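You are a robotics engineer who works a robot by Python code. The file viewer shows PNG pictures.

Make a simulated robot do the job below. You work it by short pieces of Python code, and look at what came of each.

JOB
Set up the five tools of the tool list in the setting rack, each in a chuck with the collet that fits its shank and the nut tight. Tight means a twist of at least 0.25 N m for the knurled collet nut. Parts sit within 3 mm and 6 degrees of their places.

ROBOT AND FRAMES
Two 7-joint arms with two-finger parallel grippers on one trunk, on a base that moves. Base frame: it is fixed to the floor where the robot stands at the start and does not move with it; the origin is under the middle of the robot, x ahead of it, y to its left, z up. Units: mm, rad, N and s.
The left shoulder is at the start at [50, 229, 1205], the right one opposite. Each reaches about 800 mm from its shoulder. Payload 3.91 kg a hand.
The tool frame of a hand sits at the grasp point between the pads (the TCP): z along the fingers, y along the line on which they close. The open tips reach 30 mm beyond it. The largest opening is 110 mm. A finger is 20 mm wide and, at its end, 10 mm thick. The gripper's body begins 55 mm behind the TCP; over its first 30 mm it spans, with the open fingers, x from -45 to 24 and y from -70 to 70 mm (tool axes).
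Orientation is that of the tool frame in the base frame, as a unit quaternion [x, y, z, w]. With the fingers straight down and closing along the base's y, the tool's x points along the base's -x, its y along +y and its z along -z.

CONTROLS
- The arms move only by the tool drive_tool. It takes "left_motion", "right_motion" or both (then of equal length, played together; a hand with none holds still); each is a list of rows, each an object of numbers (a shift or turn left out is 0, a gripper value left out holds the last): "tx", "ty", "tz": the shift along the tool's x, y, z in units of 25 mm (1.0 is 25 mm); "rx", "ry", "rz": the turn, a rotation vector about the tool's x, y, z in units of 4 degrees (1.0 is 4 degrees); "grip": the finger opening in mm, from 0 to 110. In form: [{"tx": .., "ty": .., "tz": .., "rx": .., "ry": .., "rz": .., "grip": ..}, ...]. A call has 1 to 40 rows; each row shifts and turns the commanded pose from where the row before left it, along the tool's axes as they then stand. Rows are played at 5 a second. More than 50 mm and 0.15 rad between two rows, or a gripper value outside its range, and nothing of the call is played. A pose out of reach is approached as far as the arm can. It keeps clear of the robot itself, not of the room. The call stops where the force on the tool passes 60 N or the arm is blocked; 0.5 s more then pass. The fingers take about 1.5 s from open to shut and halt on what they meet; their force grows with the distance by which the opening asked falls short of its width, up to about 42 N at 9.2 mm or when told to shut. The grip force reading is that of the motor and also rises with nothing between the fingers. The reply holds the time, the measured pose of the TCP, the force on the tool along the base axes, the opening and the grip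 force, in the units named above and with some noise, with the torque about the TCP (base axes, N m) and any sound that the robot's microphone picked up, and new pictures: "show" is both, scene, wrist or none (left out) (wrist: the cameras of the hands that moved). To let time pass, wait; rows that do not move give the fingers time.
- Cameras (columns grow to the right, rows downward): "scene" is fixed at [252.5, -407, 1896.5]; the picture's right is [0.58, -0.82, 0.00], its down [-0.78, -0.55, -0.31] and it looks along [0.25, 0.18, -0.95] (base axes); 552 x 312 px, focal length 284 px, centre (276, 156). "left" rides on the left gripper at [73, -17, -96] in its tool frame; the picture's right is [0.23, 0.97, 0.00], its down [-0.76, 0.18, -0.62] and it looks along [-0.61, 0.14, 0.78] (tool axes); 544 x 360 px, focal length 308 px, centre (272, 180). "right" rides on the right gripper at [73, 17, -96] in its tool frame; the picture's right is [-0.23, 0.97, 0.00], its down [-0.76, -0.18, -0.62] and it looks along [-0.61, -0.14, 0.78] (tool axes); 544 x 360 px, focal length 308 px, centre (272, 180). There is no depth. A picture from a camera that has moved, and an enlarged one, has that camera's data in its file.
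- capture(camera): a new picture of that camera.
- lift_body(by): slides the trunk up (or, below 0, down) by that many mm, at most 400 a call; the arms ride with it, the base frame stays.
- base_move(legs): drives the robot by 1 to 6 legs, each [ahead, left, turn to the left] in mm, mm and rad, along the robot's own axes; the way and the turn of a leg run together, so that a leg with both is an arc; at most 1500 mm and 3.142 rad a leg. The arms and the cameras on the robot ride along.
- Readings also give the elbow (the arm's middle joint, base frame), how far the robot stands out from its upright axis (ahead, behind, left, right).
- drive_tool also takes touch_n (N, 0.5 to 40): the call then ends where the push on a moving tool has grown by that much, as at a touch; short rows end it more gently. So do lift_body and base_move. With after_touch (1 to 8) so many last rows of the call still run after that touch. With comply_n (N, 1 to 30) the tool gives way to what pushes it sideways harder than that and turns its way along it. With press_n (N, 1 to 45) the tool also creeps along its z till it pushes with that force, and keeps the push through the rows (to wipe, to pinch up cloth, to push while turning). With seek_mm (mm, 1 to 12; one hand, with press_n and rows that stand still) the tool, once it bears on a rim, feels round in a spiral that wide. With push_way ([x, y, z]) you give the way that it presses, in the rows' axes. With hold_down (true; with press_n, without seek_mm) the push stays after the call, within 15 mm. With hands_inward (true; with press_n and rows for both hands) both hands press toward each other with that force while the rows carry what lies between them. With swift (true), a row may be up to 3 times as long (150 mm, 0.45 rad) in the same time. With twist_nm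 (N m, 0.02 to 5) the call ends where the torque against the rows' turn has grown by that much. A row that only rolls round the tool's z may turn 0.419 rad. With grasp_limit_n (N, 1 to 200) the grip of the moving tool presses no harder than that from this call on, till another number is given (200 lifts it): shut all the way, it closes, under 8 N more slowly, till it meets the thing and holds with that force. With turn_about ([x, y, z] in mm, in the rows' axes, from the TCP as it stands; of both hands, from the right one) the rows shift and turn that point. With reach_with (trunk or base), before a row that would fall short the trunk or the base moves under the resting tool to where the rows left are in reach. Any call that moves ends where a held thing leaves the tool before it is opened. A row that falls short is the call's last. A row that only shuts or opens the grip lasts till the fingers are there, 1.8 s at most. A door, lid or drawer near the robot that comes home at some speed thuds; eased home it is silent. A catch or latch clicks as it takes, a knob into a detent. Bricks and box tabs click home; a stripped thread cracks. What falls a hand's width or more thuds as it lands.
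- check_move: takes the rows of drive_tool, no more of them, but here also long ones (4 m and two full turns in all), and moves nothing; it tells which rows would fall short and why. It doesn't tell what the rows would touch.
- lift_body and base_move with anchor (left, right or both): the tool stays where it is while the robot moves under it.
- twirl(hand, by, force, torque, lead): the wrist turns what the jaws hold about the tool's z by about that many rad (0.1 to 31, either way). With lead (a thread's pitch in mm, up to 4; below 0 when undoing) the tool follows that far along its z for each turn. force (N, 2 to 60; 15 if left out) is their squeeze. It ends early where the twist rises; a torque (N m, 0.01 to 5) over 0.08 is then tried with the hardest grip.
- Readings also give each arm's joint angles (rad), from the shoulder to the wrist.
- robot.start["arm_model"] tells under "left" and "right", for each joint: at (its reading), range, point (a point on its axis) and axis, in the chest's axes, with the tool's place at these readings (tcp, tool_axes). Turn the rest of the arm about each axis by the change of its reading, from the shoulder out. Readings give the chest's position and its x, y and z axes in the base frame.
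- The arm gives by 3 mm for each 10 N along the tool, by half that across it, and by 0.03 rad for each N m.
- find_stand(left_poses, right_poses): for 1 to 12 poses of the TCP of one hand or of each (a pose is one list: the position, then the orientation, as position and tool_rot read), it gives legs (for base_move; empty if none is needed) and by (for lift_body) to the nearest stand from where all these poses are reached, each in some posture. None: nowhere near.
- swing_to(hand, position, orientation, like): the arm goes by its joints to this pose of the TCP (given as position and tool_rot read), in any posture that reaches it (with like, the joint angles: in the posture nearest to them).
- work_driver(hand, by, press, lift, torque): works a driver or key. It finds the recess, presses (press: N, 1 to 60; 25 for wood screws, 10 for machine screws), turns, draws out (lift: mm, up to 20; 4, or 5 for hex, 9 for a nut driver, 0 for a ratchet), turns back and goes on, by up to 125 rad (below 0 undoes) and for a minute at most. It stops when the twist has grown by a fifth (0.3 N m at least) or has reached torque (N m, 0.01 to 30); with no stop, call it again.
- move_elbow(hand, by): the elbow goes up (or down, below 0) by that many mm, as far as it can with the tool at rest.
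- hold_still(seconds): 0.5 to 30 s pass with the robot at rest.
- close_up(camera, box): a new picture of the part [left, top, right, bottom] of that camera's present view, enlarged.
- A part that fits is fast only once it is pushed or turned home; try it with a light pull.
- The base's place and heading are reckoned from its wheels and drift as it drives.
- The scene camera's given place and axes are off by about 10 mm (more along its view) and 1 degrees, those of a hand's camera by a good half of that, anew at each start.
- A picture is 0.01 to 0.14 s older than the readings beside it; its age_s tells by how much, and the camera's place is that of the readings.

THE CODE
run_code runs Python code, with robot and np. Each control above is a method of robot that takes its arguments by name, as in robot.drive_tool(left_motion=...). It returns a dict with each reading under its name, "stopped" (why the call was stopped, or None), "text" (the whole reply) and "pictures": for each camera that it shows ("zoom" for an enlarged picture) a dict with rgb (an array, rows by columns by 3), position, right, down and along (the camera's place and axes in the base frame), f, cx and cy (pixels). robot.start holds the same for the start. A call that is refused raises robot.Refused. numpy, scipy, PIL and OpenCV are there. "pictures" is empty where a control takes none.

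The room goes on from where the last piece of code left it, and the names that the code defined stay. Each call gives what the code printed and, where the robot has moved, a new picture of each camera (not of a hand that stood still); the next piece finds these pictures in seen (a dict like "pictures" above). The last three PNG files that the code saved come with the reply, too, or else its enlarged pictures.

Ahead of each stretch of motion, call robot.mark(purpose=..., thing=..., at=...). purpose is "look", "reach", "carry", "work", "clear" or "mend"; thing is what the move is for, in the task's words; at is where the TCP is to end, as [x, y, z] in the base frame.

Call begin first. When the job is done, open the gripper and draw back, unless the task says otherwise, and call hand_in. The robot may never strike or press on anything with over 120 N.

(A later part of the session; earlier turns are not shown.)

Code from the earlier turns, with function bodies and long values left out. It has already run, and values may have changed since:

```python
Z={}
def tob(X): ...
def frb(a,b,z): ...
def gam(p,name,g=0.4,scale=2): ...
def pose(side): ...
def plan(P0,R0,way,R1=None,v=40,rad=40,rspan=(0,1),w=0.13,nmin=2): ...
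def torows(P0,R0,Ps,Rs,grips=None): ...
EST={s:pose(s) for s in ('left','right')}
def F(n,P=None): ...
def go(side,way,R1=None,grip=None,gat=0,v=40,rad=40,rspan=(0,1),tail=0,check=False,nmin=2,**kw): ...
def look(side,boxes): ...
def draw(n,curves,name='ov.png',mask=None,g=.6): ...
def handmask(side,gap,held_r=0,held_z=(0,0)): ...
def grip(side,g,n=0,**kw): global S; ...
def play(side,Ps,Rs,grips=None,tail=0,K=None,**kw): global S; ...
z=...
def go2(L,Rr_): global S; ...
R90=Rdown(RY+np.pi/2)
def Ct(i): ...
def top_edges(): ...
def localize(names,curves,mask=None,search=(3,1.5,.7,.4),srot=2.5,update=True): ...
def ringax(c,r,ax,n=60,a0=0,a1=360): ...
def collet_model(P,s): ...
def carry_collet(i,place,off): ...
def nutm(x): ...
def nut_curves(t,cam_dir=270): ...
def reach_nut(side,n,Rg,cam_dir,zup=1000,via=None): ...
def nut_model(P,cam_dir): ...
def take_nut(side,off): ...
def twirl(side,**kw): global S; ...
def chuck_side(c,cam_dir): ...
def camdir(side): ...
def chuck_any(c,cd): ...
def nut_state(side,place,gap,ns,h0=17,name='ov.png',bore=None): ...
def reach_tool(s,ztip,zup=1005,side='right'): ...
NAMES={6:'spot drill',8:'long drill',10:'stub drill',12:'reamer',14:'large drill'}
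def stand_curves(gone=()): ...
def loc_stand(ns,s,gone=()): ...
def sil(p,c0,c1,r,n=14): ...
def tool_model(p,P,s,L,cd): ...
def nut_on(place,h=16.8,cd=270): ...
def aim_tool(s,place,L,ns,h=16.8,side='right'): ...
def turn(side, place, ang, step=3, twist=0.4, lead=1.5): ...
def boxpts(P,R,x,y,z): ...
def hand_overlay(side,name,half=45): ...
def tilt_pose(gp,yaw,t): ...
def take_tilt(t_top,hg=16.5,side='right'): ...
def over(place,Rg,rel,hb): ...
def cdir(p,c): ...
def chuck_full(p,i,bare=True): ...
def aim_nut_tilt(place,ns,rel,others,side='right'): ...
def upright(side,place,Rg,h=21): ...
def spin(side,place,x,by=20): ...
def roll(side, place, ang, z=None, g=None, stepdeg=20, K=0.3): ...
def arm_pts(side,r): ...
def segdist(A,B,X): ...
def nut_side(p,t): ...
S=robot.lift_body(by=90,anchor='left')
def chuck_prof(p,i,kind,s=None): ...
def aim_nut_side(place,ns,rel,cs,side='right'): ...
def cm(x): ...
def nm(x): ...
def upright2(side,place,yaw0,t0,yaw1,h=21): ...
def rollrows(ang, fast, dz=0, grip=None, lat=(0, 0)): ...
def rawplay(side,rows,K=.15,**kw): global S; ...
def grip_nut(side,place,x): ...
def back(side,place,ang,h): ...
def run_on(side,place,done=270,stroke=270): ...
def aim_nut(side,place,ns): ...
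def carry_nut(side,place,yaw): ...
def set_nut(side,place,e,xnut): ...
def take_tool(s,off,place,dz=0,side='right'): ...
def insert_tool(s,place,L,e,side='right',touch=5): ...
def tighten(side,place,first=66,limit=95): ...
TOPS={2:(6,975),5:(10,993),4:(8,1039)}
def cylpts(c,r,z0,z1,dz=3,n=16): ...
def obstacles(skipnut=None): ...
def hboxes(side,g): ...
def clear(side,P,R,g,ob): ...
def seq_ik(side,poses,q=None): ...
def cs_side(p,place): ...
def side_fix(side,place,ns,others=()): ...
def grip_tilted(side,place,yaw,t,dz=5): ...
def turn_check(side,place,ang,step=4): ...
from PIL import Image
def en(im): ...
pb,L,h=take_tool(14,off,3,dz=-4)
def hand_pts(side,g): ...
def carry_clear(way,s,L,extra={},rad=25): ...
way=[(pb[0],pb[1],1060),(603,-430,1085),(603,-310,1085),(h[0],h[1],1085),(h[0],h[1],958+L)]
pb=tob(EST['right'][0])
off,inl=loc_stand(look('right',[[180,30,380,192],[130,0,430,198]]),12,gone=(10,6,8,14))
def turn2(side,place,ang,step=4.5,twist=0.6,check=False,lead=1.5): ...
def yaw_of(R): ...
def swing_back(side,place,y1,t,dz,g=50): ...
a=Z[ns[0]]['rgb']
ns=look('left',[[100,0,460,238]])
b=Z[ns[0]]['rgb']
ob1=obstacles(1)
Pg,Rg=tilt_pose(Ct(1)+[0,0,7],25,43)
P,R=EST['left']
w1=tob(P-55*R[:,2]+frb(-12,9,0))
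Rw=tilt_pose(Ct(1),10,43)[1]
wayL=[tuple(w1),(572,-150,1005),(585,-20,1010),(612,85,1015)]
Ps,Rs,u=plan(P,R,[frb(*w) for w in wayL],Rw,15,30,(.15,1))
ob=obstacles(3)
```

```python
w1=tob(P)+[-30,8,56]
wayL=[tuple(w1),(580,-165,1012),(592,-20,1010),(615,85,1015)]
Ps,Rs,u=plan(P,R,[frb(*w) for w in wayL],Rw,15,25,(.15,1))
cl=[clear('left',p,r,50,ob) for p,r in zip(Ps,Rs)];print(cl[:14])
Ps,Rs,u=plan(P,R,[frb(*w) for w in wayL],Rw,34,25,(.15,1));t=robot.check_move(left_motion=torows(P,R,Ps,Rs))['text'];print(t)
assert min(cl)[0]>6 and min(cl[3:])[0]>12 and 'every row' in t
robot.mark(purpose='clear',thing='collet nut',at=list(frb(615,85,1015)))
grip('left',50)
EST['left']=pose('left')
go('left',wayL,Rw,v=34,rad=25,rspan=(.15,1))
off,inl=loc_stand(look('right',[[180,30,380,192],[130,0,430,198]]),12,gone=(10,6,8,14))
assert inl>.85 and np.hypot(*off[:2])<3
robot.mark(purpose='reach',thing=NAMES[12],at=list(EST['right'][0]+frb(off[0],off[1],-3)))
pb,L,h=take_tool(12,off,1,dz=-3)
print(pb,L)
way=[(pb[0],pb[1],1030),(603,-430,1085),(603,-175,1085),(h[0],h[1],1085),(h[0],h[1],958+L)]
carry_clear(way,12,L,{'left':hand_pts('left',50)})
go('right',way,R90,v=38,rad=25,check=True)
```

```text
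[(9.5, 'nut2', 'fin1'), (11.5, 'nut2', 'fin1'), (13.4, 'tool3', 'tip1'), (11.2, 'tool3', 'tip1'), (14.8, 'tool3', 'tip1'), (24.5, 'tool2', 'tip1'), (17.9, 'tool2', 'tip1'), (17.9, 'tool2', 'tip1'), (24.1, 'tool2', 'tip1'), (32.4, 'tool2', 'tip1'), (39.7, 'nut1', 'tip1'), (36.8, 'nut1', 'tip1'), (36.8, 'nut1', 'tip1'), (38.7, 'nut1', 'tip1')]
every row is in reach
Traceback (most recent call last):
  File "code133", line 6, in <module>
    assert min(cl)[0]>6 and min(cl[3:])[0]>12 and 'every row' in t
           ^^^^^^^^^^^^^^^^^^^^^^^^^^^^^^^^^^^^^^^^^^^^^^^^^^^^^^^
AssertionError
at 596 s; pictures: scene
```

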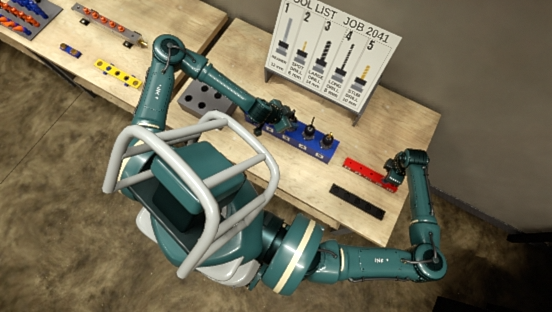

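```python
w1=tob(P)+[-33,14,58]
wayL=[tuple(w1),(578,-165,1012),(592,-20,1010),(615,85,1015)]
Ps,Rs,u=plan(P,R,[frb(*w) for w in wayL],Rw,15,25,(.15,1))
cl=[clear('left',p,r,50,ob) for p,r in zip(Ps,Rs)];print(cl[:10])
Ps,Rs,u=plan(P,R,[frb(*w) for w in wayL],Rw,34,25,(.15,1));t=robot.check_move(left_motion=torows(P,R,Ps,Rs))['text'];print(t)
assert min(cl)[0]>6 and min(cl[2:])[0]>11 and 'every row' in t
robot.mark(purpose='clear',thing='collet nut',at=list(frb(615,85,1015)))
grip('left',50)
EST['left']=pose('left')
go('left',wayL,Rw,v=34,rad=25,rspan=(.15,1))
off,inl=loc_stand(look('right',[[180,30,380,192],[130,0,430,198]]),12,gone=(10,6,8,14))
assert inl>.85 and np.hypot(*off[:2])<3
robot.mark(purpose='reach',thing=NAMES[12],at=list(EST['right'][0]+frb(off[0],off[1],-3)))
pb,L,h=take_tool(12,off,1,dz=-3)
print(pb,L)
way=[(pb[0],pb[1],1030),(603,-430,1085),(603,-175,1085),(h[0],h[1],1085),(h[0],h[1],958+L)]
carry_clear(way,12,L,{'left':hand_pts('left',50)})
go('right',way,R90,v=38,rad=25,check=True)
```

```text
[(9.2, 'nut2', 'fin1'), (10.5, 'nut2', 'fin1'), (14.3, 'tool2', 'fin1'), (14.1, 'tool3', 'tip1'), (17.5, 'tool3', 'tip1'), (23.9, 'tool2', 'tip1'), (19.5, 'tool2', 'tip1'), (20.0, 'tool2', 'tip1'), (26.0, 'tool2', 'tip1'), (34.2, 'tool2', 'tip1')]
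every row is in reach
t=596.9 left est [ 629.82 -251.56  955.92] meas-est [ 0.09 -0.03  0.01] [ 0.   -0.01 -0.01] yaw -36.8 zaxis [ 27.1  -20.36] F [-0.24 -0.03 -0.14] T [-0.01, -0.01, 0.01] gap 49.9 gf 0.0 q [1.709, 0.447, -2.049, 1.993, -2.302, 0.826, -1.868] elb [ 510.62   88.13 1237.9 ]
t=600.1 left est [ 615.     84.73 1015.14] meas-est [-0.   -0.22  0.11] [-0.01  0.04  0.07] yaw 10.0 zaxis [38.46  6.81] F [-0.1   0.01  0.5 ] T [0.02, 0.0, -0.01] gap 49.9 gf 0.0 q [1.916, 1.435, -2.128, 2.306, -2.414, 1.077, -1.838] elb [ 283.64  275.16 1210.3 ]
localize r115 shift [-0.3   0.76  0.14] rot mrad [-0.13  0.12  0.21] inl 0.95 of 653 TCP [ 642.52 -664.43  907.29]
hole-TCP [ -0.01   0.29 -73.37]
t=601.5 right est [ 642.51 -664.15  904.29] meas-est [-0.07 -0.21 -0.26] [-0.04  0.03 -0.  ] yaw 90.6 zaxis [ 0.03 -0.09] F [ 0.18 -0.16 -0.13] T [0.0, 0.0, 0.01] gap 10.9 gf 42.1 q [1.248, 1.133, -1.478, 1.536, 1.44, -1.367, -1.173] elb [ 366.1  -760.17 1159.6 ]
[ 642.51 -664.15  904.29] 97.91836078480151
hand (23.0, 'tool4', 'tip-1') tool (22.8, 'tool3') (14.2, 'nut1')
22 every row is in reach
at 602 s; pictures: scene, right, left, grasp.png
```

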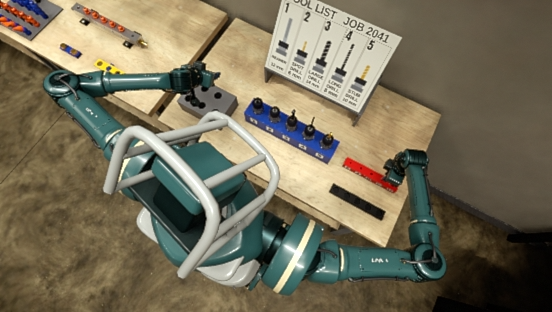

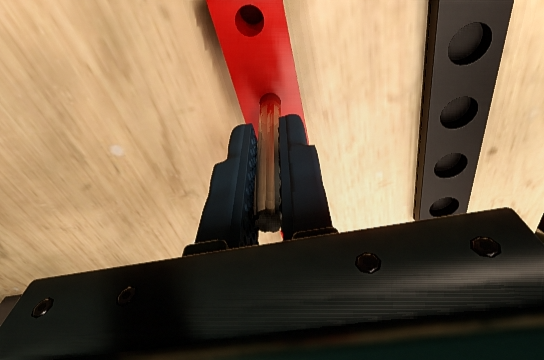

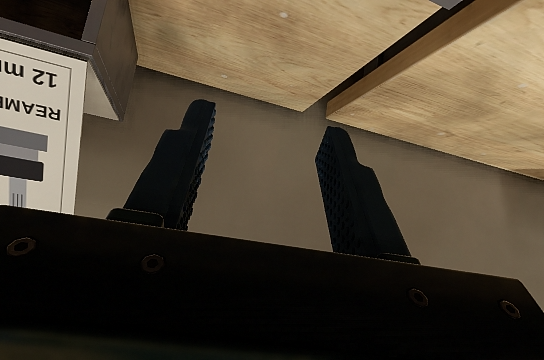

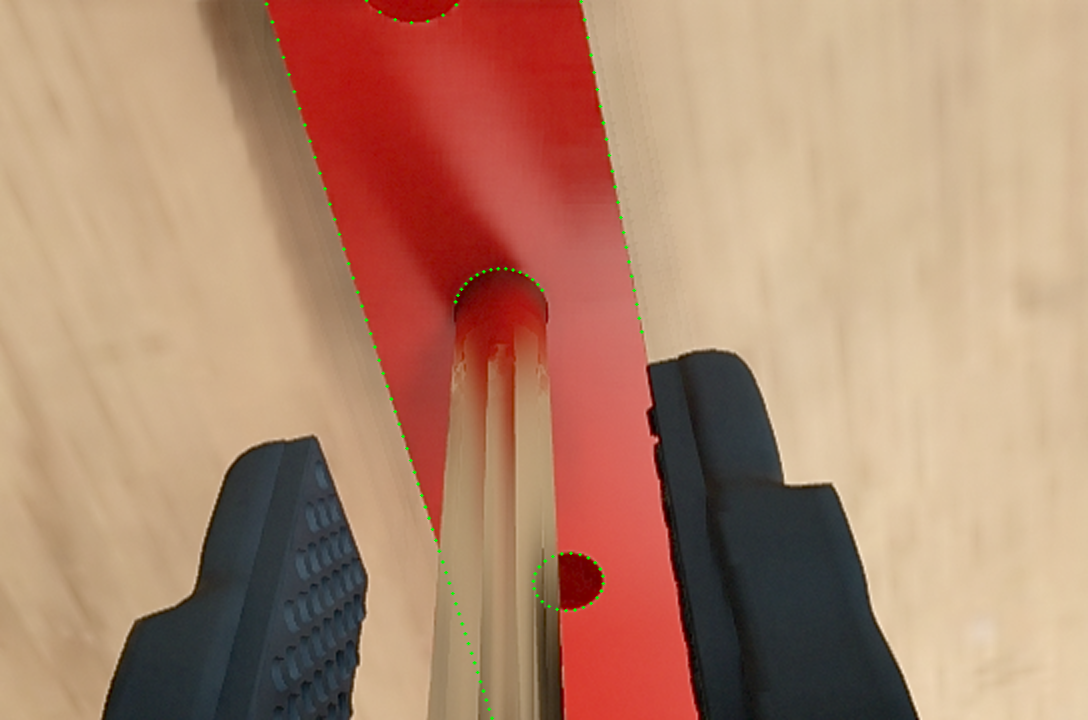

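```python
robot.mark(purpose='carry',thing=NAMES[12],at=list(frb(h[0],h[1],907.2+L)))
go('right',way,R90,v=38,rad=25,tail=1)
print(arm_pts('right',S).round())
ns=look('right',[[215,35,325,108],[120,0,420,198]])
e,inl,x=aim_tool(12,1,L,ns);print(inl,x)
```

```text
t=606.3 right est [ 637.61 -107.79 1055.82] meas-est [ 0.36  0.54 -0.08] [ 0.01 -0.05  0.03] yaw 90.6 zaxis [0.04 0.01] F [ 0.1  -1.01  0.3 ] T [-0.02, -0.03, -0.02] gap 10.9 gf 42.1 q [1.621, -0.291, -1.477, 0.923, 1.56, -1.665, -0.365] elb [ 515.31 -382.63 1220.8 ]
[[ 224. -424. 1201.]
 [ 224. -489. 1201.]
 [ 313. -462. 1206.]
 [ 515. -381. 1218.]
 [ 567. -298. 1227.]
 [ 638. -107. 1245.]
 [ 638. -108. 1190.]]
track [ 0.93  0.72 -0.05] sd [0.03 0.05 0.13] inl 0.93 of 109
localize r116 shift [ 0.    0.2  -0.66] rot mrad [ 0.26 -0.84  0.15] inl 0.96 of 409 TCP [ 636.68 -108.31 1055.21]
track [0.55 0.27 0.  ] sd [0.03 0.04 0.02] inl 1.00 of 47
fit [0.06 0.68 0.62 0.03 0.19] sd [0.06 0.17 0.45 0.2  0.6 ] inl 1.00
shank->bore [ 0.97 -0.56]
1.0 [0.06 0.68 0.62 0.03 0.19]
at 606 s; pictures: scene, right, ov.png
```

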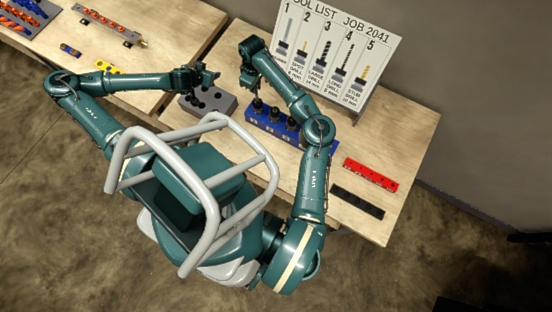

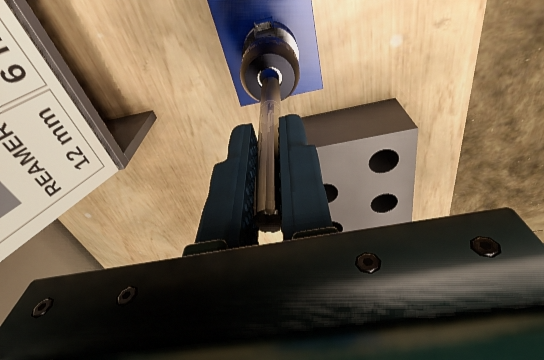

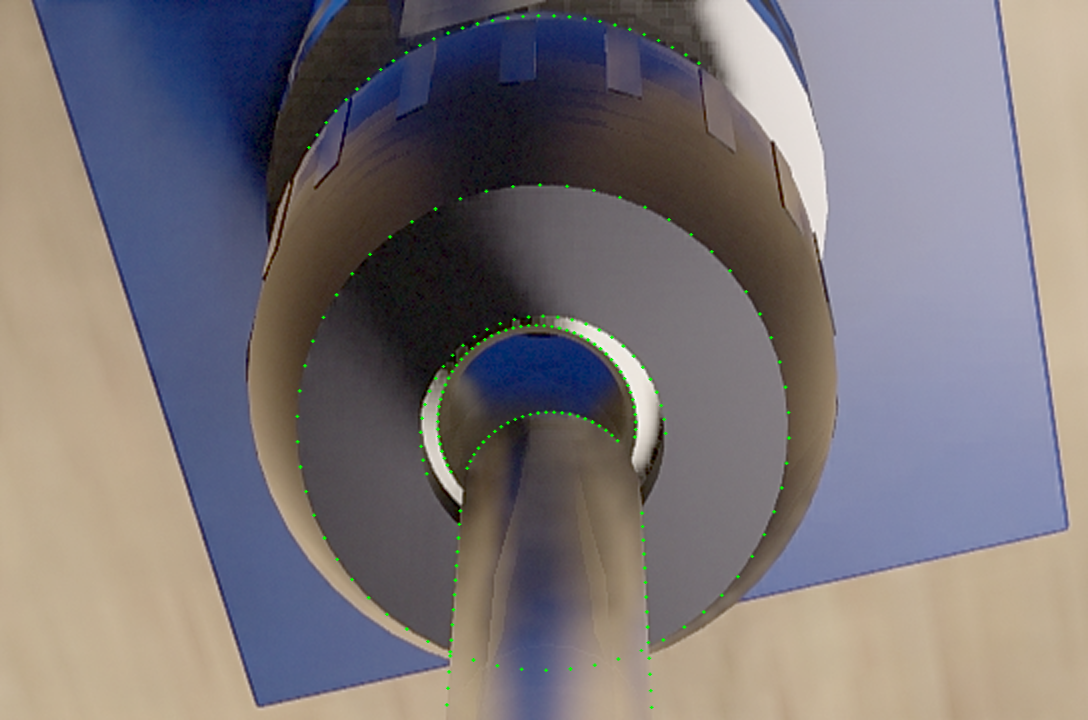

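```python
dep=insert_tool(12,1,L,e)
```

```text
t=610.7 right est [ 636.94 -109.05 1005.47] meas-est [0. 0. 0.] [0. 0. 0.] yaw 90.7 zaxis [ 0.08 -0.04] F [ 0.47 -0.35  0.8 ] T [-0.03, -0.01, -0.03] gap 10.9 gf 42.4 q [1.527, -0.286, -1.52, 0.934, 1.499, -1.597, -0.365] elb [ 517.69 -381.96 1188.1 ]
   >> stopped in row 19 (right hand): the force on the tool changed by as much as was asked; the commanded pose now lies on the row's line, as far along as the tool got
localize r117 shift [-0.05  0.17  0.08] rot mrad [-0.21 -0.04  0.24] inl 0.98 of 354 TCP [ 637.61 -108.7  1005.55]
tool bottom below chuck top 24.324227217939892
at 611 s; pictures: scene, right, g1.png
```

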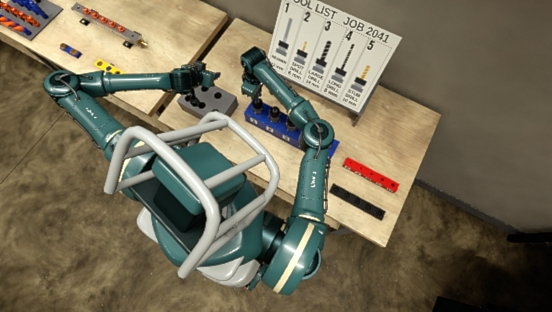

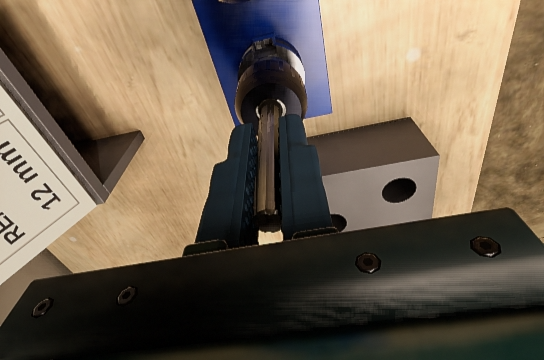

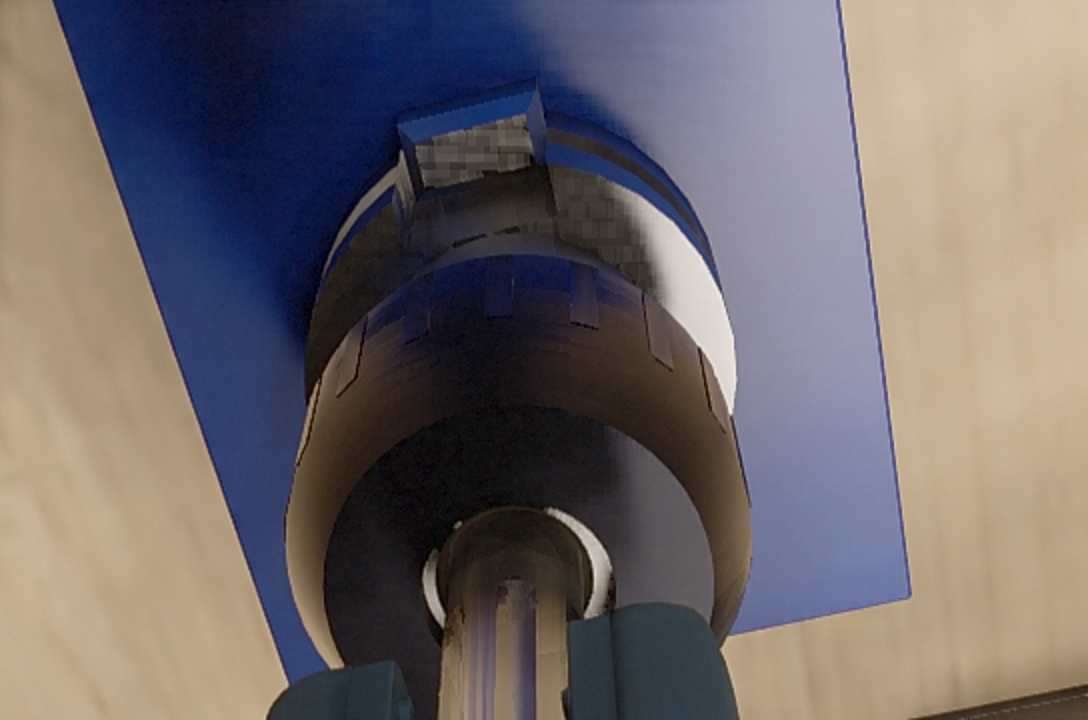

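```python
TOPS[1]=(12,1032)
Pg,Rg=tilt_pose(Ct(1)+[0,0,7],34,43);Ph=Pg-50*Rg[:,2]+frb(-4,-3,0);hb=tob(Ph);print(hb)
wayL=[(575,-60,1012),(hb[0]-20,hb[1]-4,hb[2]+14),tuple(hb)]
PsL,RsL,u=plan(*EST['left'],[frb(*w) for w in wayL],Rg,28,25,(0,.85))
ob=obstacles();print([clear('left',p,r,50,ob) for p,r in zip(PsL,RsL)])
pb=tob(EST['right'][0])
wayR=[(pb[0],pb[1],1105),(570,-560,1105)]
PsR,RsR,u=plan(*EST['right'],[frb(*w) for w in wayR],R90,38,25,(0,1))
print([clear('right',p,r,40,ob) for p,r in zip(PsR,RsR)])
print([np.round(tob(p)[1]) for p in PsR])
go('left',wayL,Rg,v=28,rad=25,rspan=(0,.85),check=True)
go('right',wayR,R90,v=38,rad=25,check=True)
print([(y,)+clear('left',*tilt_pose(Ct(1)+[0,0,7],y,43),g,obstacles(1)) for y,g in ((34,50),(34,42),(25,42),(15,42),(0,42),(-45,42))])
```

```text
[ 593.59 -138.15  990.15]
[(110.3, 'block', 'tip-1'), (105.3, 'tool1', 'body'), (85.0, 'tool1', 'body'), (68.2, 'tool1', 'body'), (56.8, 'tool1', 'fin-1'), (37.7, 'tool1', 'fin-1'), (23.8, 'tool1', 'fin-1'), (16.4, 'tool1', 'tip-1'), (20.2, 'tool1', 'tip-1'), (32.3, 'tool1', 'tip-1'), (19.6, 'nut2', 'tip-1'), (16.1, 'tool2', 'fin-1')]
[(13.6, 'tool1', 'fin1'), (13.6, 'tool1', 'fin1'), (17.4, 'tool1', 'tip1'), (43.6, 'tool1', 'tip-1'), (57.1, 'tool1', 'tip-1'), (74.8, 'tool3', 'tip-1'), (60.5, 'tool3', 'tip-1'), (60.0, 'tool3', 'tip-1'), (37.8, 'tool4', 'tip-1'), (36.2, 'tool4', 'tip-1'), (51.5, 'tool4', 'tip-1'), (82.2, 'tool4', 'tip-1'), (91.3, 'tool5', 'tip-1'), (111.6, 'tool5', 'tip-1'), (139.2, 'tool5', 'tip-1'), (157.7, 'tool5', 'tip-1'), (164.0, 'tool5', 'tip-1')]
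[np.float64(-109.0), np.float64(-109.0), np.float64(-109.0), np.float64(-123.0), np.float64(-160.0), np.float64(-197.0), np.float64(-234.0), np.float64(-271.0), np.float64(-308.0), np.float64(-345.0), np.float64(-382.0), np.float64(-419.0), np.float64(-456.0), np.float64(-493.0), np.float64(-530.0), np.float64(-553.0), np.float64(-560.0)]
12 every row is in reach
17 every row is in reach
[(34, 4.2, 'nut2', 'fin-1'), (34, 7.3, 'nut2', 'fin-1'), (25, 6.8, 'nut2', 'fin-1'), (15, 7.8, 'nut2', 'fin-1'), (0, 12.3, 'tool1', 'body'), (-45, 12.3, 'tool1', 'body')]
at 611 s; pictures: scene
```

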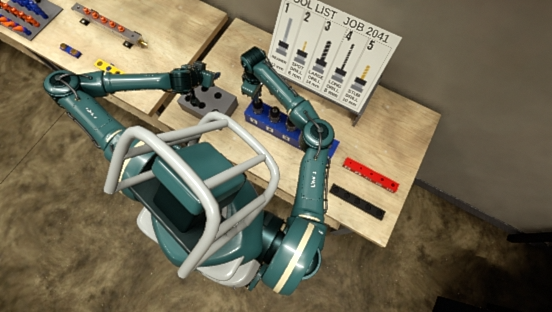

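```python
wayL=[(566,-70,1008),(hb[0]-26,hb[1]-2,hb[2]+14),tuple(hb)]
PsL,RsL,u=plan(*EST['left'],[frb(*w) for w in wayL],Rg,28,25,(0,.85))
cl=[clear('left',p,r,50,ob) for p,r in zip(PsL,RsL)];print(cl)
t=robot.check_move(left_motion=torows(*EST['left'],PsL,RsL))['text'];print(t)
assert 'every row' in t and min(cl)[0]>14
robot.mark(purpose='clear',thing='reamer',at=list(frb(570,-560,1105)))
grip('right',40)
robot.mark(purpose='reach',thing='collet nut',at=list(Ph))
go2(dict(way=wayL,R1=Rg,v=28,rad=25,rspan=(0,.85),delay=7),dict(way=wayR,R1=R90,v=38,rad=25))
nsL=look('left',[[170,0,400,152],[100,0,460,238]])
inl=side_fix('left',1,nsL,())
```

```text
[(110.2, 'block', 'tip-1'), (105.4, 'tool1', 'body'), (85.3, 'tool1', 'body'), (68.9, 'tool1', 'body'), (57.4, 'tool1', 'fin-1'), (39.6, 'tool1', 'fin-1'), (29.7, 'tool1', 'fin-1'), (23.6, 'tool1', 'tip-1'), (27.6, 'tool1', 'tip-1'), (33.0, 'nut2', 'tip-1'), (19.6, 'nut2', 'tip-1'), (16.1, 'tool2', 'fin-1')]
every row is in reach
t=611.5 right est [ 637.61 -108.7  1005.55] meas-est [-0.68 -0.46 -0.18] [-0.05  0.01  0.03] yaw 90.7 zaxis [0.09 0.  ] F [0.19 0.05 0.03] T [0.05, 0.02, -0.04] gap 40.1 gf 0.1 q [1.527, -0.284, -1.52, 0.935, 1.499, -1.597, -0.365] elb [ 517.69 -381.96 1188.1 ]
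t=615.7 left est [ 594.1  -138.86  990.57] meas-est [ 0.42 -0.58  0.34] [0.11 0.07 0.12] yaw 34.1 zaxis [32.34 21.95] F [-0.73 -0.23  0.3 ] T [-0.03, -0.03, 0.01] gap 49.9 gf 0.0 q [1.747, 0.361, -2.018, 2.133, -2.147, 1.717, -0.726] elb [ 517.98   61.49 1251.5 ]
t=615.7 right est [ 570.53 -560.19 1105.39] meas-est [ 0.43 -0.16  0.32] [-0.01 -0.08  0.05] yaw 90.6 zaxis [ 0.05 -0.01] F [ 0.3   0.98 -0.3 ] T [0.04, -0.01, 0.02] gap 40.1 gf 0.2 q [1.602, 1.157, -1.311, 1.993, 1.702, -1.827, -0.728] elb [ 365.57 -765.55 1216.8 ]
localize l118 shift [ 0.32 -0.73 -0.11] rot mrad [0.94 0.93 0.97] inl 0.89 of 332 TCP [ 594.42 -139.6   990.46]
at 616 s; pictures: scene, right, left, l.png
```

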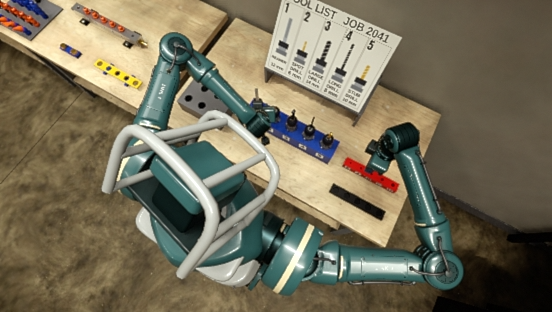

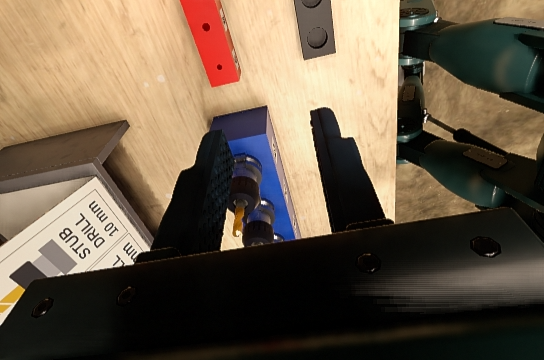

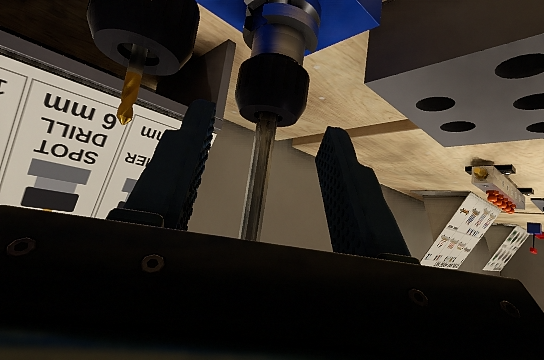

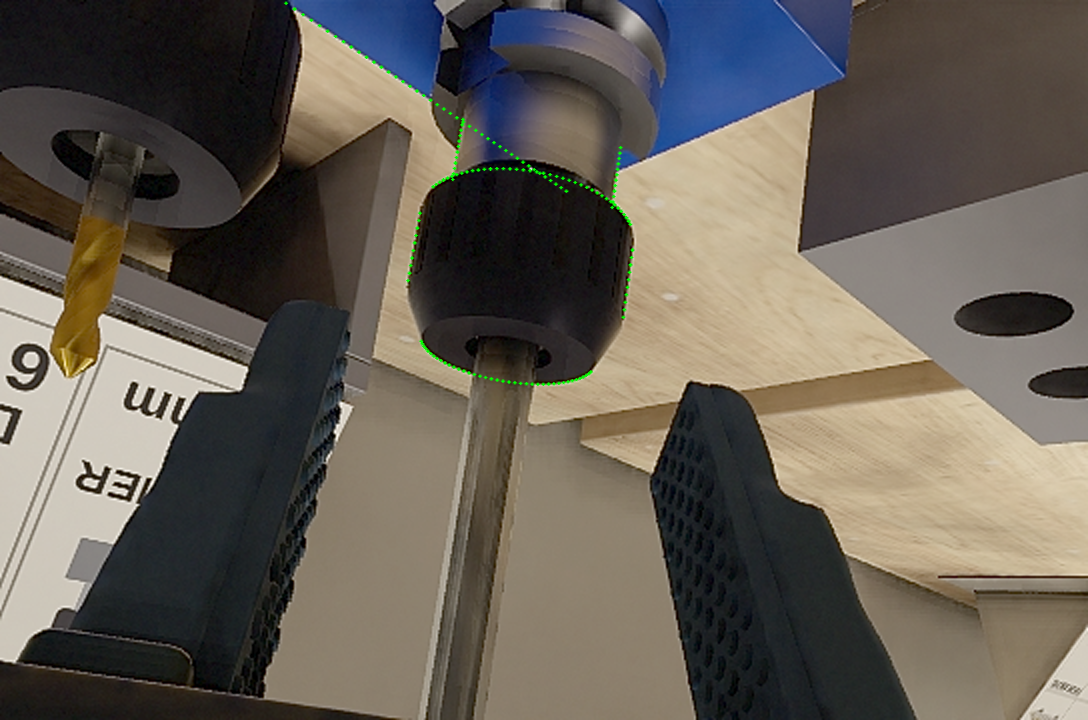

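```python
Pg,Rg=tilt_pose(Ct(1)+[0,0,7],34,43)
Ps,Rs,u=plan(*EST['left'],[Pg-25*Rg[:,2],Pg],Rg,5,10);cl=[clear('left',p,r,50,obstacles(1)) for p,r in zip(Ps,Rs)];print(min(cl));assert min(cl)[0]>3
grip_tilted('left',1,34,43,7)
ns=look('left',[[100,0,460,238]]);a=Z[ns[0]]['rgb']
assert not S['stopped'] and 39<S['left_finger_gap']<43
r=turn2('left',1,80,step=4.5,twist=0.5)
ns=look('left',[[100,0,460,238]]);b=Z[ns[0]]['rgb']
Image.fromarray(np.hstack([en(a),en(b)])).save('cmp.png')
```

```text
(4.2, 'nut2', 'fin-1')
clear (3.7, 'nut2', 'fin-1')
t=618.6 left est [ 625.86 -116.08  953.58] meas-est [-0.1   1.51 -0.85] [-0.19 -0.17  0.17] yaw 34.0 zaxis [32.41 21.84] F [ 0.03 -0.12  0.13] T [-0.03, 0.0, 0.01] gap 40.1 gf 42.0 q [1.695, 0.415, -2.103, 2.04, -2.269, 1.597, -0.782] elb [ 514.46   82.23 1232.  ]
t=625.7 left est [627.67 -98.91 953.03] meas-est [0. 0. 0.] [0. 0. 0.] yaw -44.3 zaxis [ 27.8  -27.48] F [-0.16  0.42 -0.5 ] T [0.09, 0.16, 0.02] gap 40.1 gf 41.8 q [1.691, 1.028, -2.15, 2.112, -2.292, 0.464, -2.416] elb [ 400.01  222.66 1224.9 ]
   >> stopped in row 21 (left hand): the torque grew by the amount asked; the commanded pose is now the measured one
turned 78.5 deg, twist about the axis 0.02
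at 626 s; pictures: scene, left, cmp.png
```

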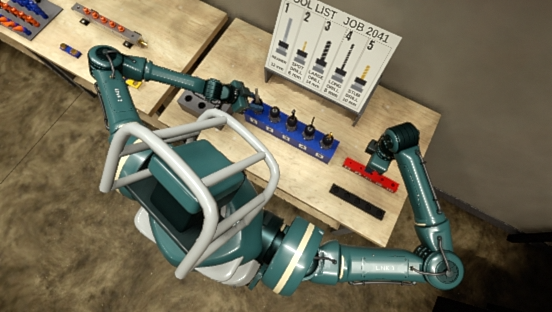

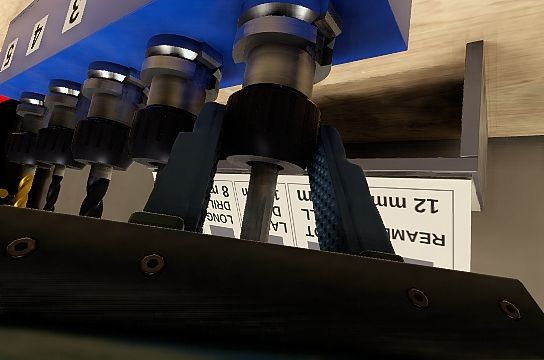

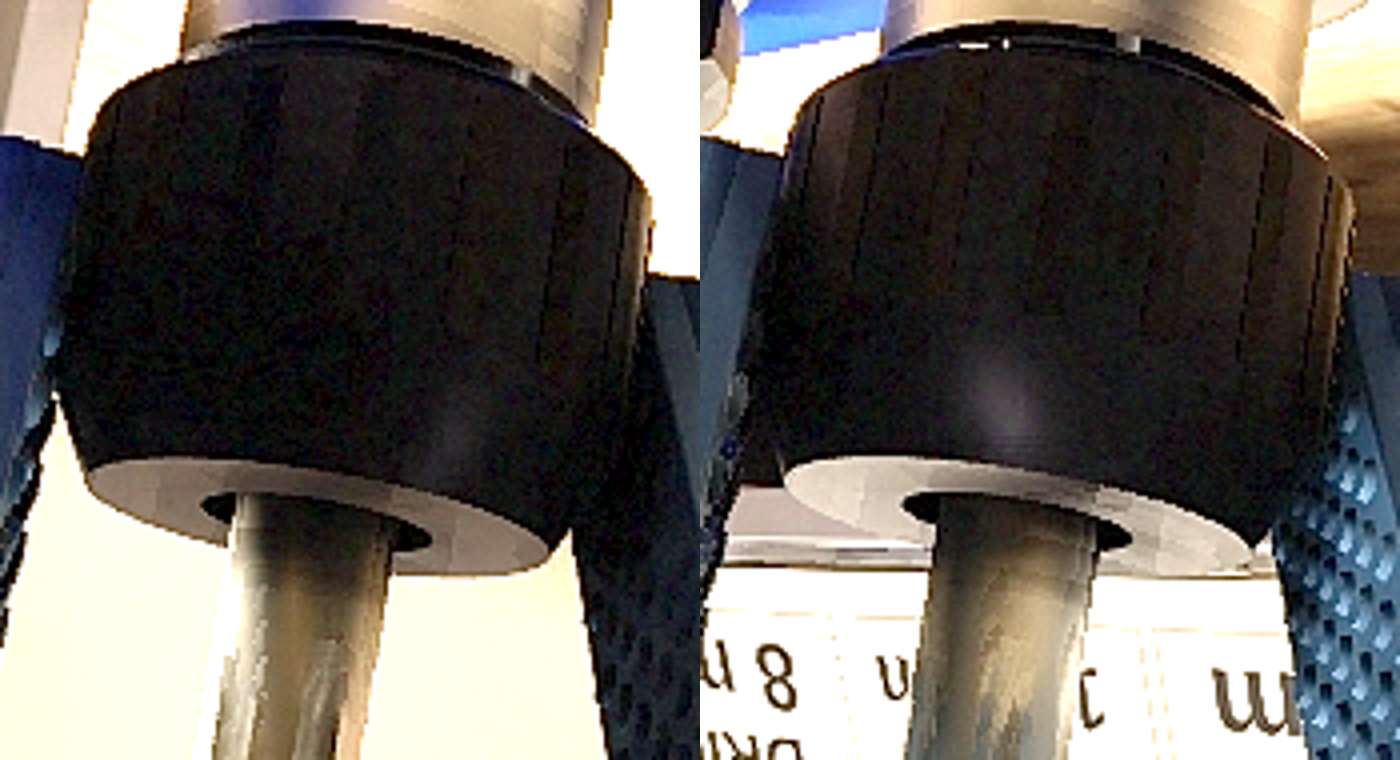

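```python
P,R=pose('left');w1=tob(P-60*R[:,2]);w2=w1+[-15,95,35]
Ps,Rs,u=plan(P,R,[frb(*w1),frb(*w2)],None,30,25)
t=robot.check_move(left_motion=torows(P,R,Ps,Rs))['text'];print(t,w2)
cl=[clear('left',p,r,60,obstacles(1)) for p,r in zip(Ps,Rs)];print(cl)
assert 'every row' in t and min(cl)[0]>8
robot.mark(purpose='clear',thing='collet nut',at=list(frb(*w2)))
grip('left',60)
EST['left']=pose('left')
go('left',[tuple(w1),tuple(w2)],None,v=30,rad=25)
ns=look('left',[[60,0,400,225]]);gam(Z[ns[0]],'g1.png',.55)
z=robot.close_up(camera='scene',box=[225,70,365,175])['pictures']['zoom'];gam(z,'g2.png',.7)
```

```text
left hand would fall short: row 6, 7 (row 6: joint 3, 7 at its end (1 is at the shoulder); short by 24.0 mm and 0.0 rad; another posture of the arm reaches the last pose; with reach_with the robot looks for a place from which the rows are in reach) [ 583.55   24.86 1031.9 ]
[(16.1, 'tool1', 'body'), (23.8, 'tool1', 'tip-1'), (29.4, 'tool1', 'tip-1'), (40.6, 'tool1', 'tip-1'), (59.0, 'tool1', 'tip-1'), (80.6, 'tool1', 'tip-1'), (94.5, 'tool1', 'tip-1'), (99.3, 'tool1', 'tip-1')]
Traceback (most recent call last):
  File "code140", line 5, in <module>
    assert 'every row' in t and min(cl)[0]>8
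           ^^^^^^^^^^^^^^^^^^^^^^^^^^^^^^^^^
AssertionError
at 626 s; pictures: scene
```

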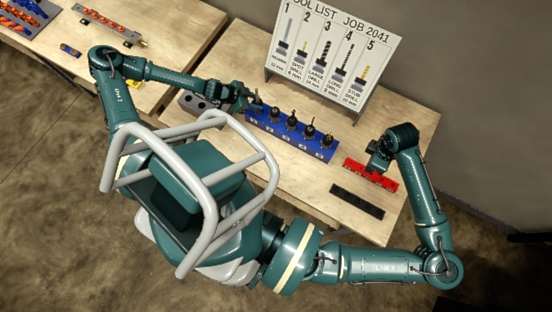

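```python
R1=tilt_pose(Ct(1),-25,38)[1];w2=np.array([570,0,1035.])
Ps,Rs,u=plan(P,R,[frb(*w1),frb(*w2)],R1,30,25,(.3,1))
t=robot.check_move(left_motion=torows(P,R,Ps,Rs))['text'];print(t,w2)
cl=[clear('left',p,r,60,obstacles(1)) for p,r in zip(Ps,Rs)];print(cl)
assert 'every row' in t and min(cl)[0]>8
robot.mark(purpose='clear',thing='collet nut',at=list(frb(*w2)))
grip('left',60)
EST['left']=pose('left')
go('left',[tuple(w1),tuple(w2)],R1,v=30,rad=25,rspan=(.3,1))
ns=look('left',[[0,0,340,225]]);gam(Z[ns[0]],'g1.png',.55)
z=robot.close_up(camera='scene',box=[225,70,365,175])['pictures']['zoom'];gam(z,'g2.png',.7)
```

```text
every row is in reach [ 570.    0. 1035.]
[(15.6, 'tool1', 'body'), (23.8, 'tool1', 'tip-1'), (27.7, 'tool1', 'tip-1'), (35.2, 'tool1', 'tip-1'), (49.0, 'tool1', 'tip-1'), (65.2, 'tool1', 'tip-1'), (76.0, 'tool1', 'tip-1'), (79.8, 'tool1', 'tip-1')]
t=626.3 left est [627.67 -98.91 953.03] meas-est [ 0.13 -0.19  0.1 ] [ 0.   -0.   -0.04] yaw -44.3 zaxis [ 27.8  -27.48] F [ 0.18  0.09 -0.38] T [0.0, 0.02, -0.01] gap 60.0 gf 0.1 q [1.693, 1.026, -2.152, 2.11, -2.29, 0.463, -2.417] elb [ 400.01  222.66 1224.9 ]
t=628.2 left est [ 569.48   -0.35 1034.66] meas-est [-0.43 -0.29 -0.28] [ 0.09 -0.15  0.08] yaw -24.9 zaxis [ 32.07 -14.84] F [-0.59  0.16 -0.5 ] T [-0.01, 0.0, 0.03] gap 60.0 gf 0.0 q [2.004, 1.485, -2.105, 2.421, -2.009, 0.909, -2.498] elb [ 268.07  275.16 1215.5 ]
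at 628 s; pictures: scene, left, g1.png, g2.png
```

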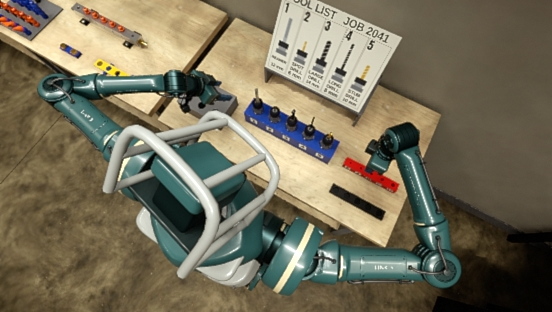

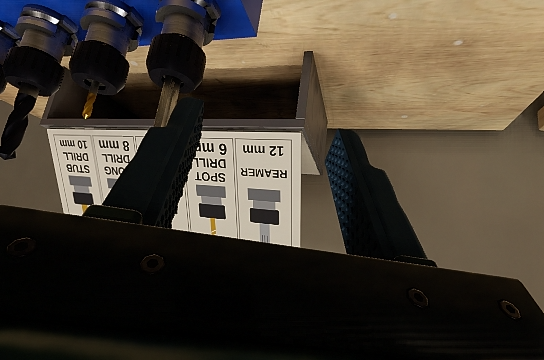

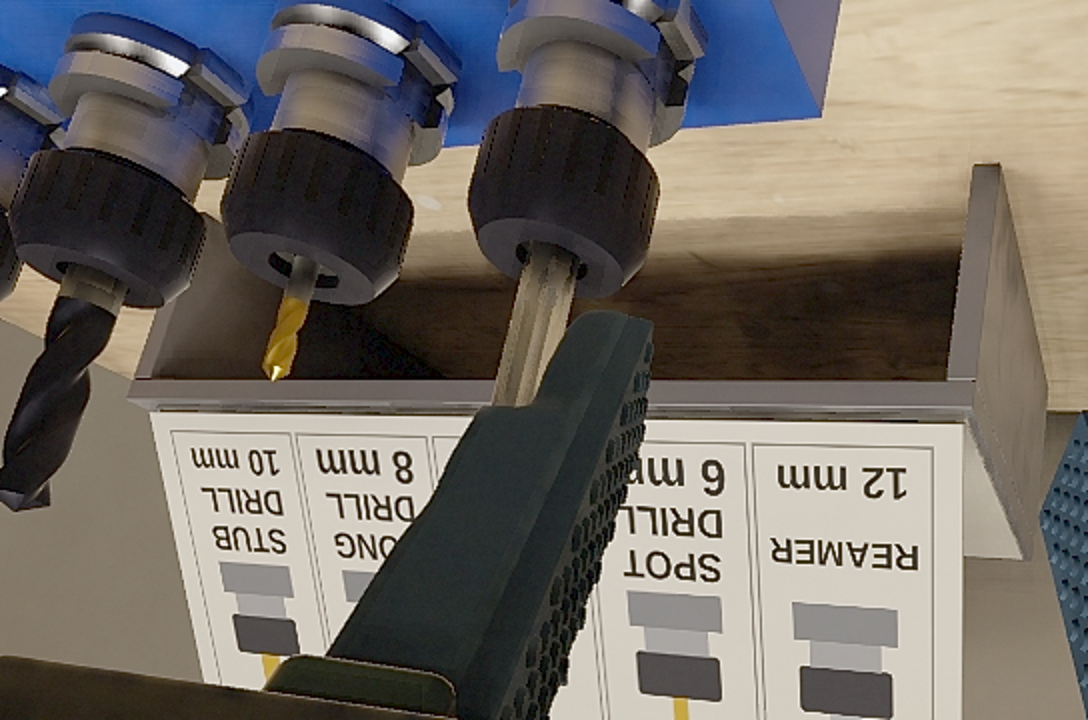

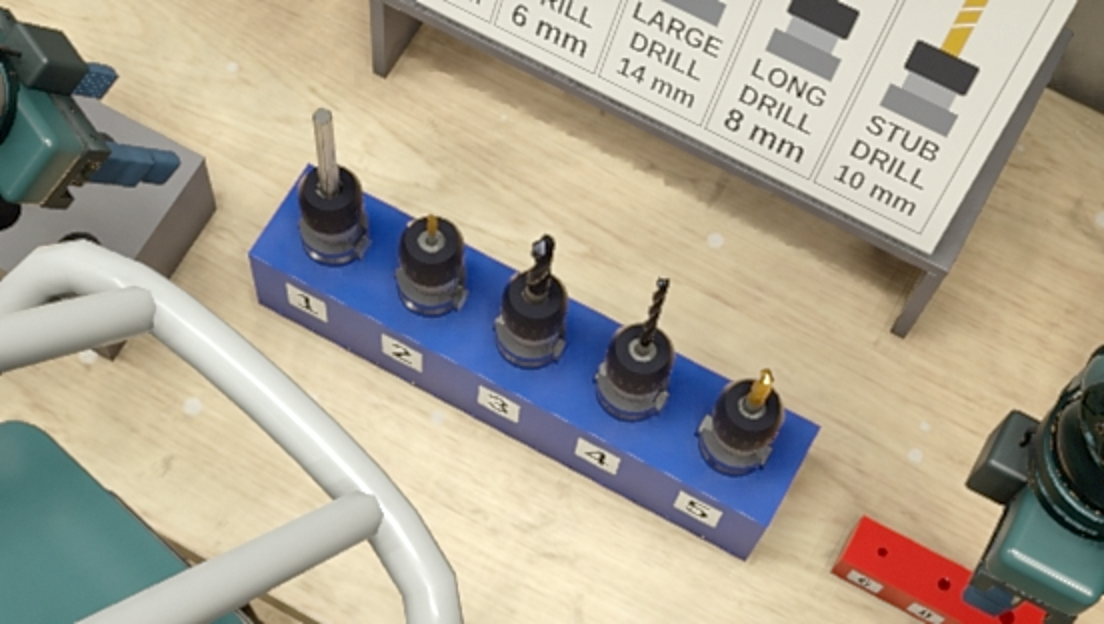

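```python
p=F(ns[0]);cs=chuck_prof(p,1,'nut')+chuck_prof(p,2,'nut')+chuck_prof(p,3,'nut')+top_edges()
try: localize(ns,cs,handmask('left',60),search=(2,1,.6,.4),srot=1.5)
except Exception as ex: print(ex)
draw(ns[0],cs,'l.png',g=.55)
nr=look('right',[[180,120,330,260]]);p=F(nr[0]);draw(nr[0],chuck_prof(p,4,'nut')+chuck_prof(p,5,'nut'),'r.png',g=.55)
z=robot.close_up(camera='scene',box=[255,0,415,125])['pictures']['zoom'];gam(z,'g2.png',.9)
```

```text
localize l121 shift [-0.53 -0.87  0.41] rot mrad [ 0.4  -1.31  0.59] inl 0.86 of 543 TCP [ 568.95   -1.22 1035.07]
at 628 s; pictures: l.png, r.png, g2.png
```

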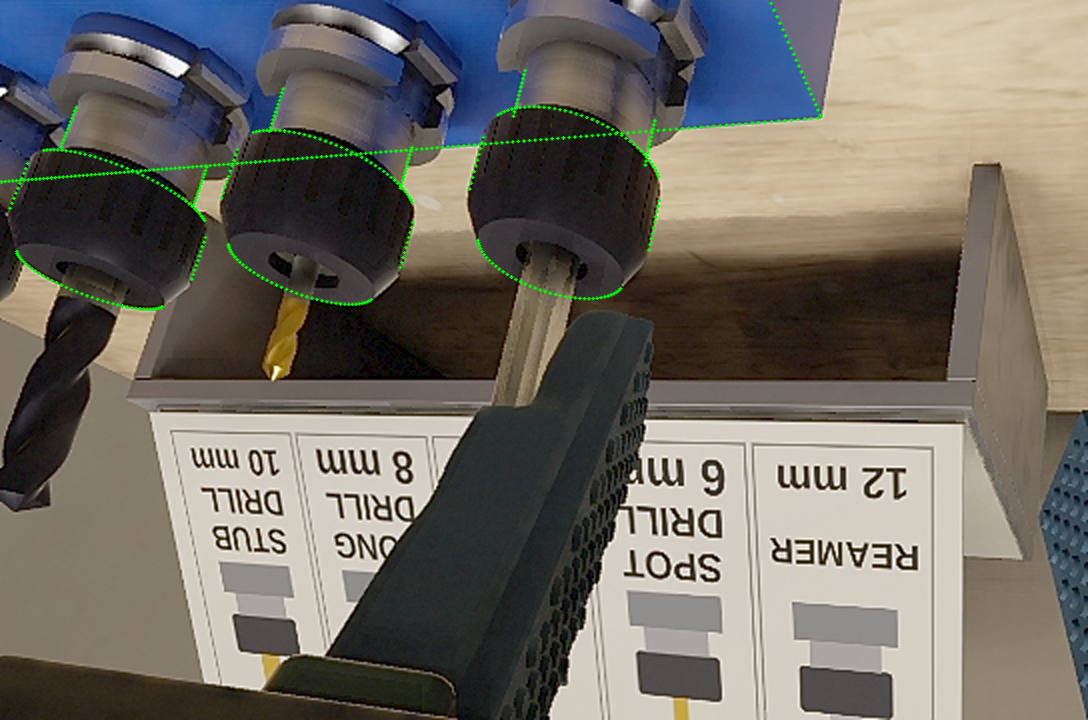

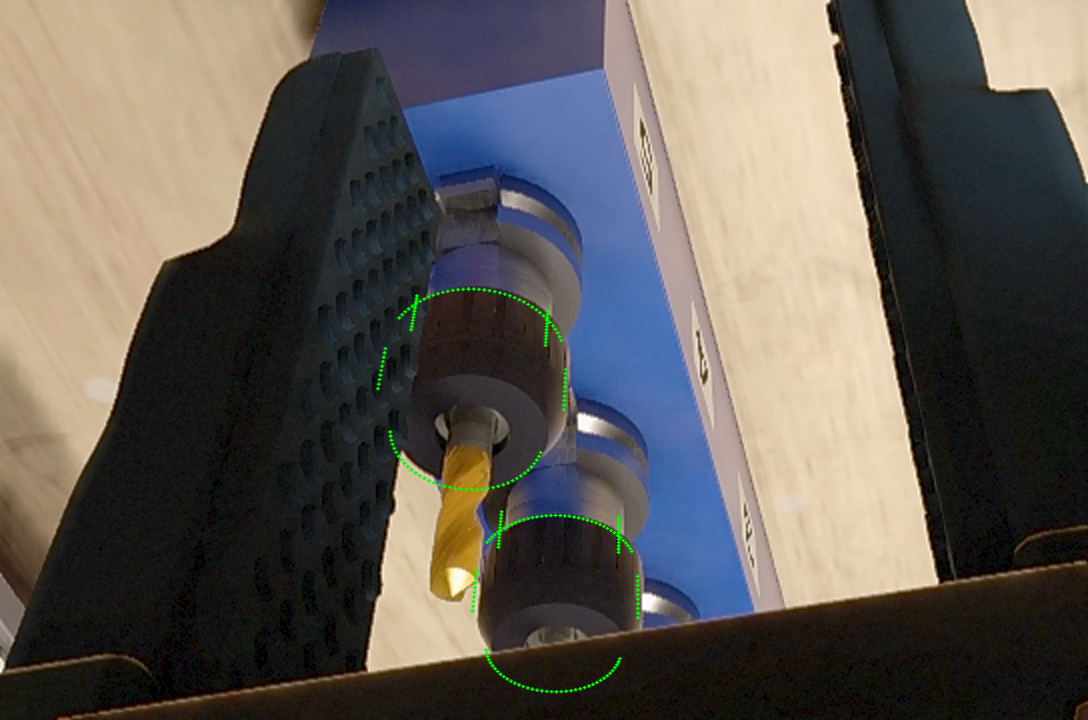

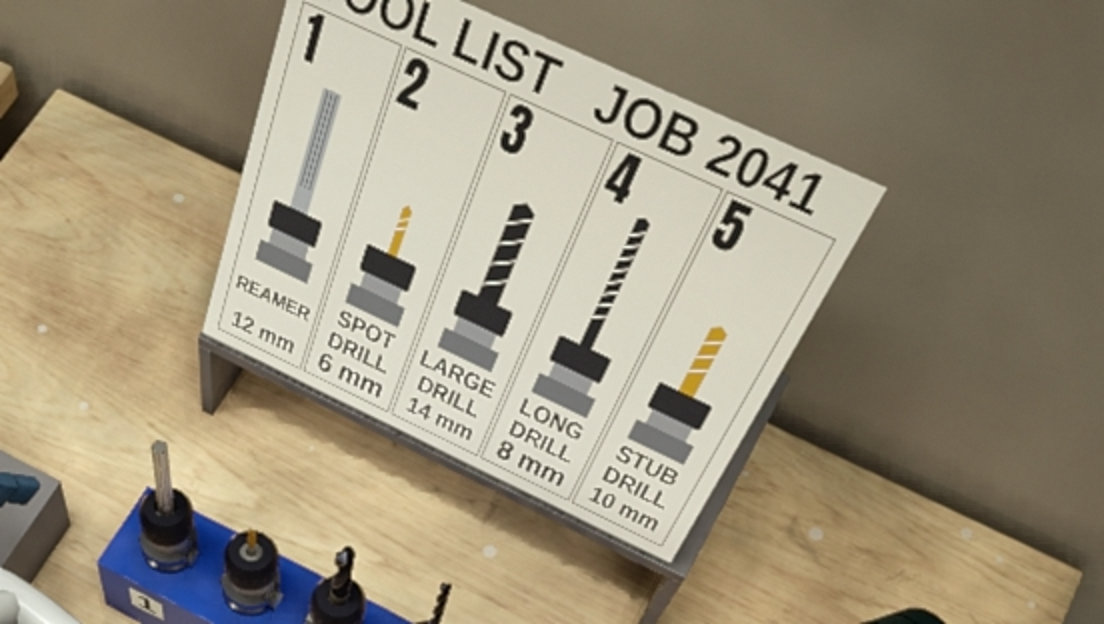

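Request:
hand_in()

```text
Handed in.
```

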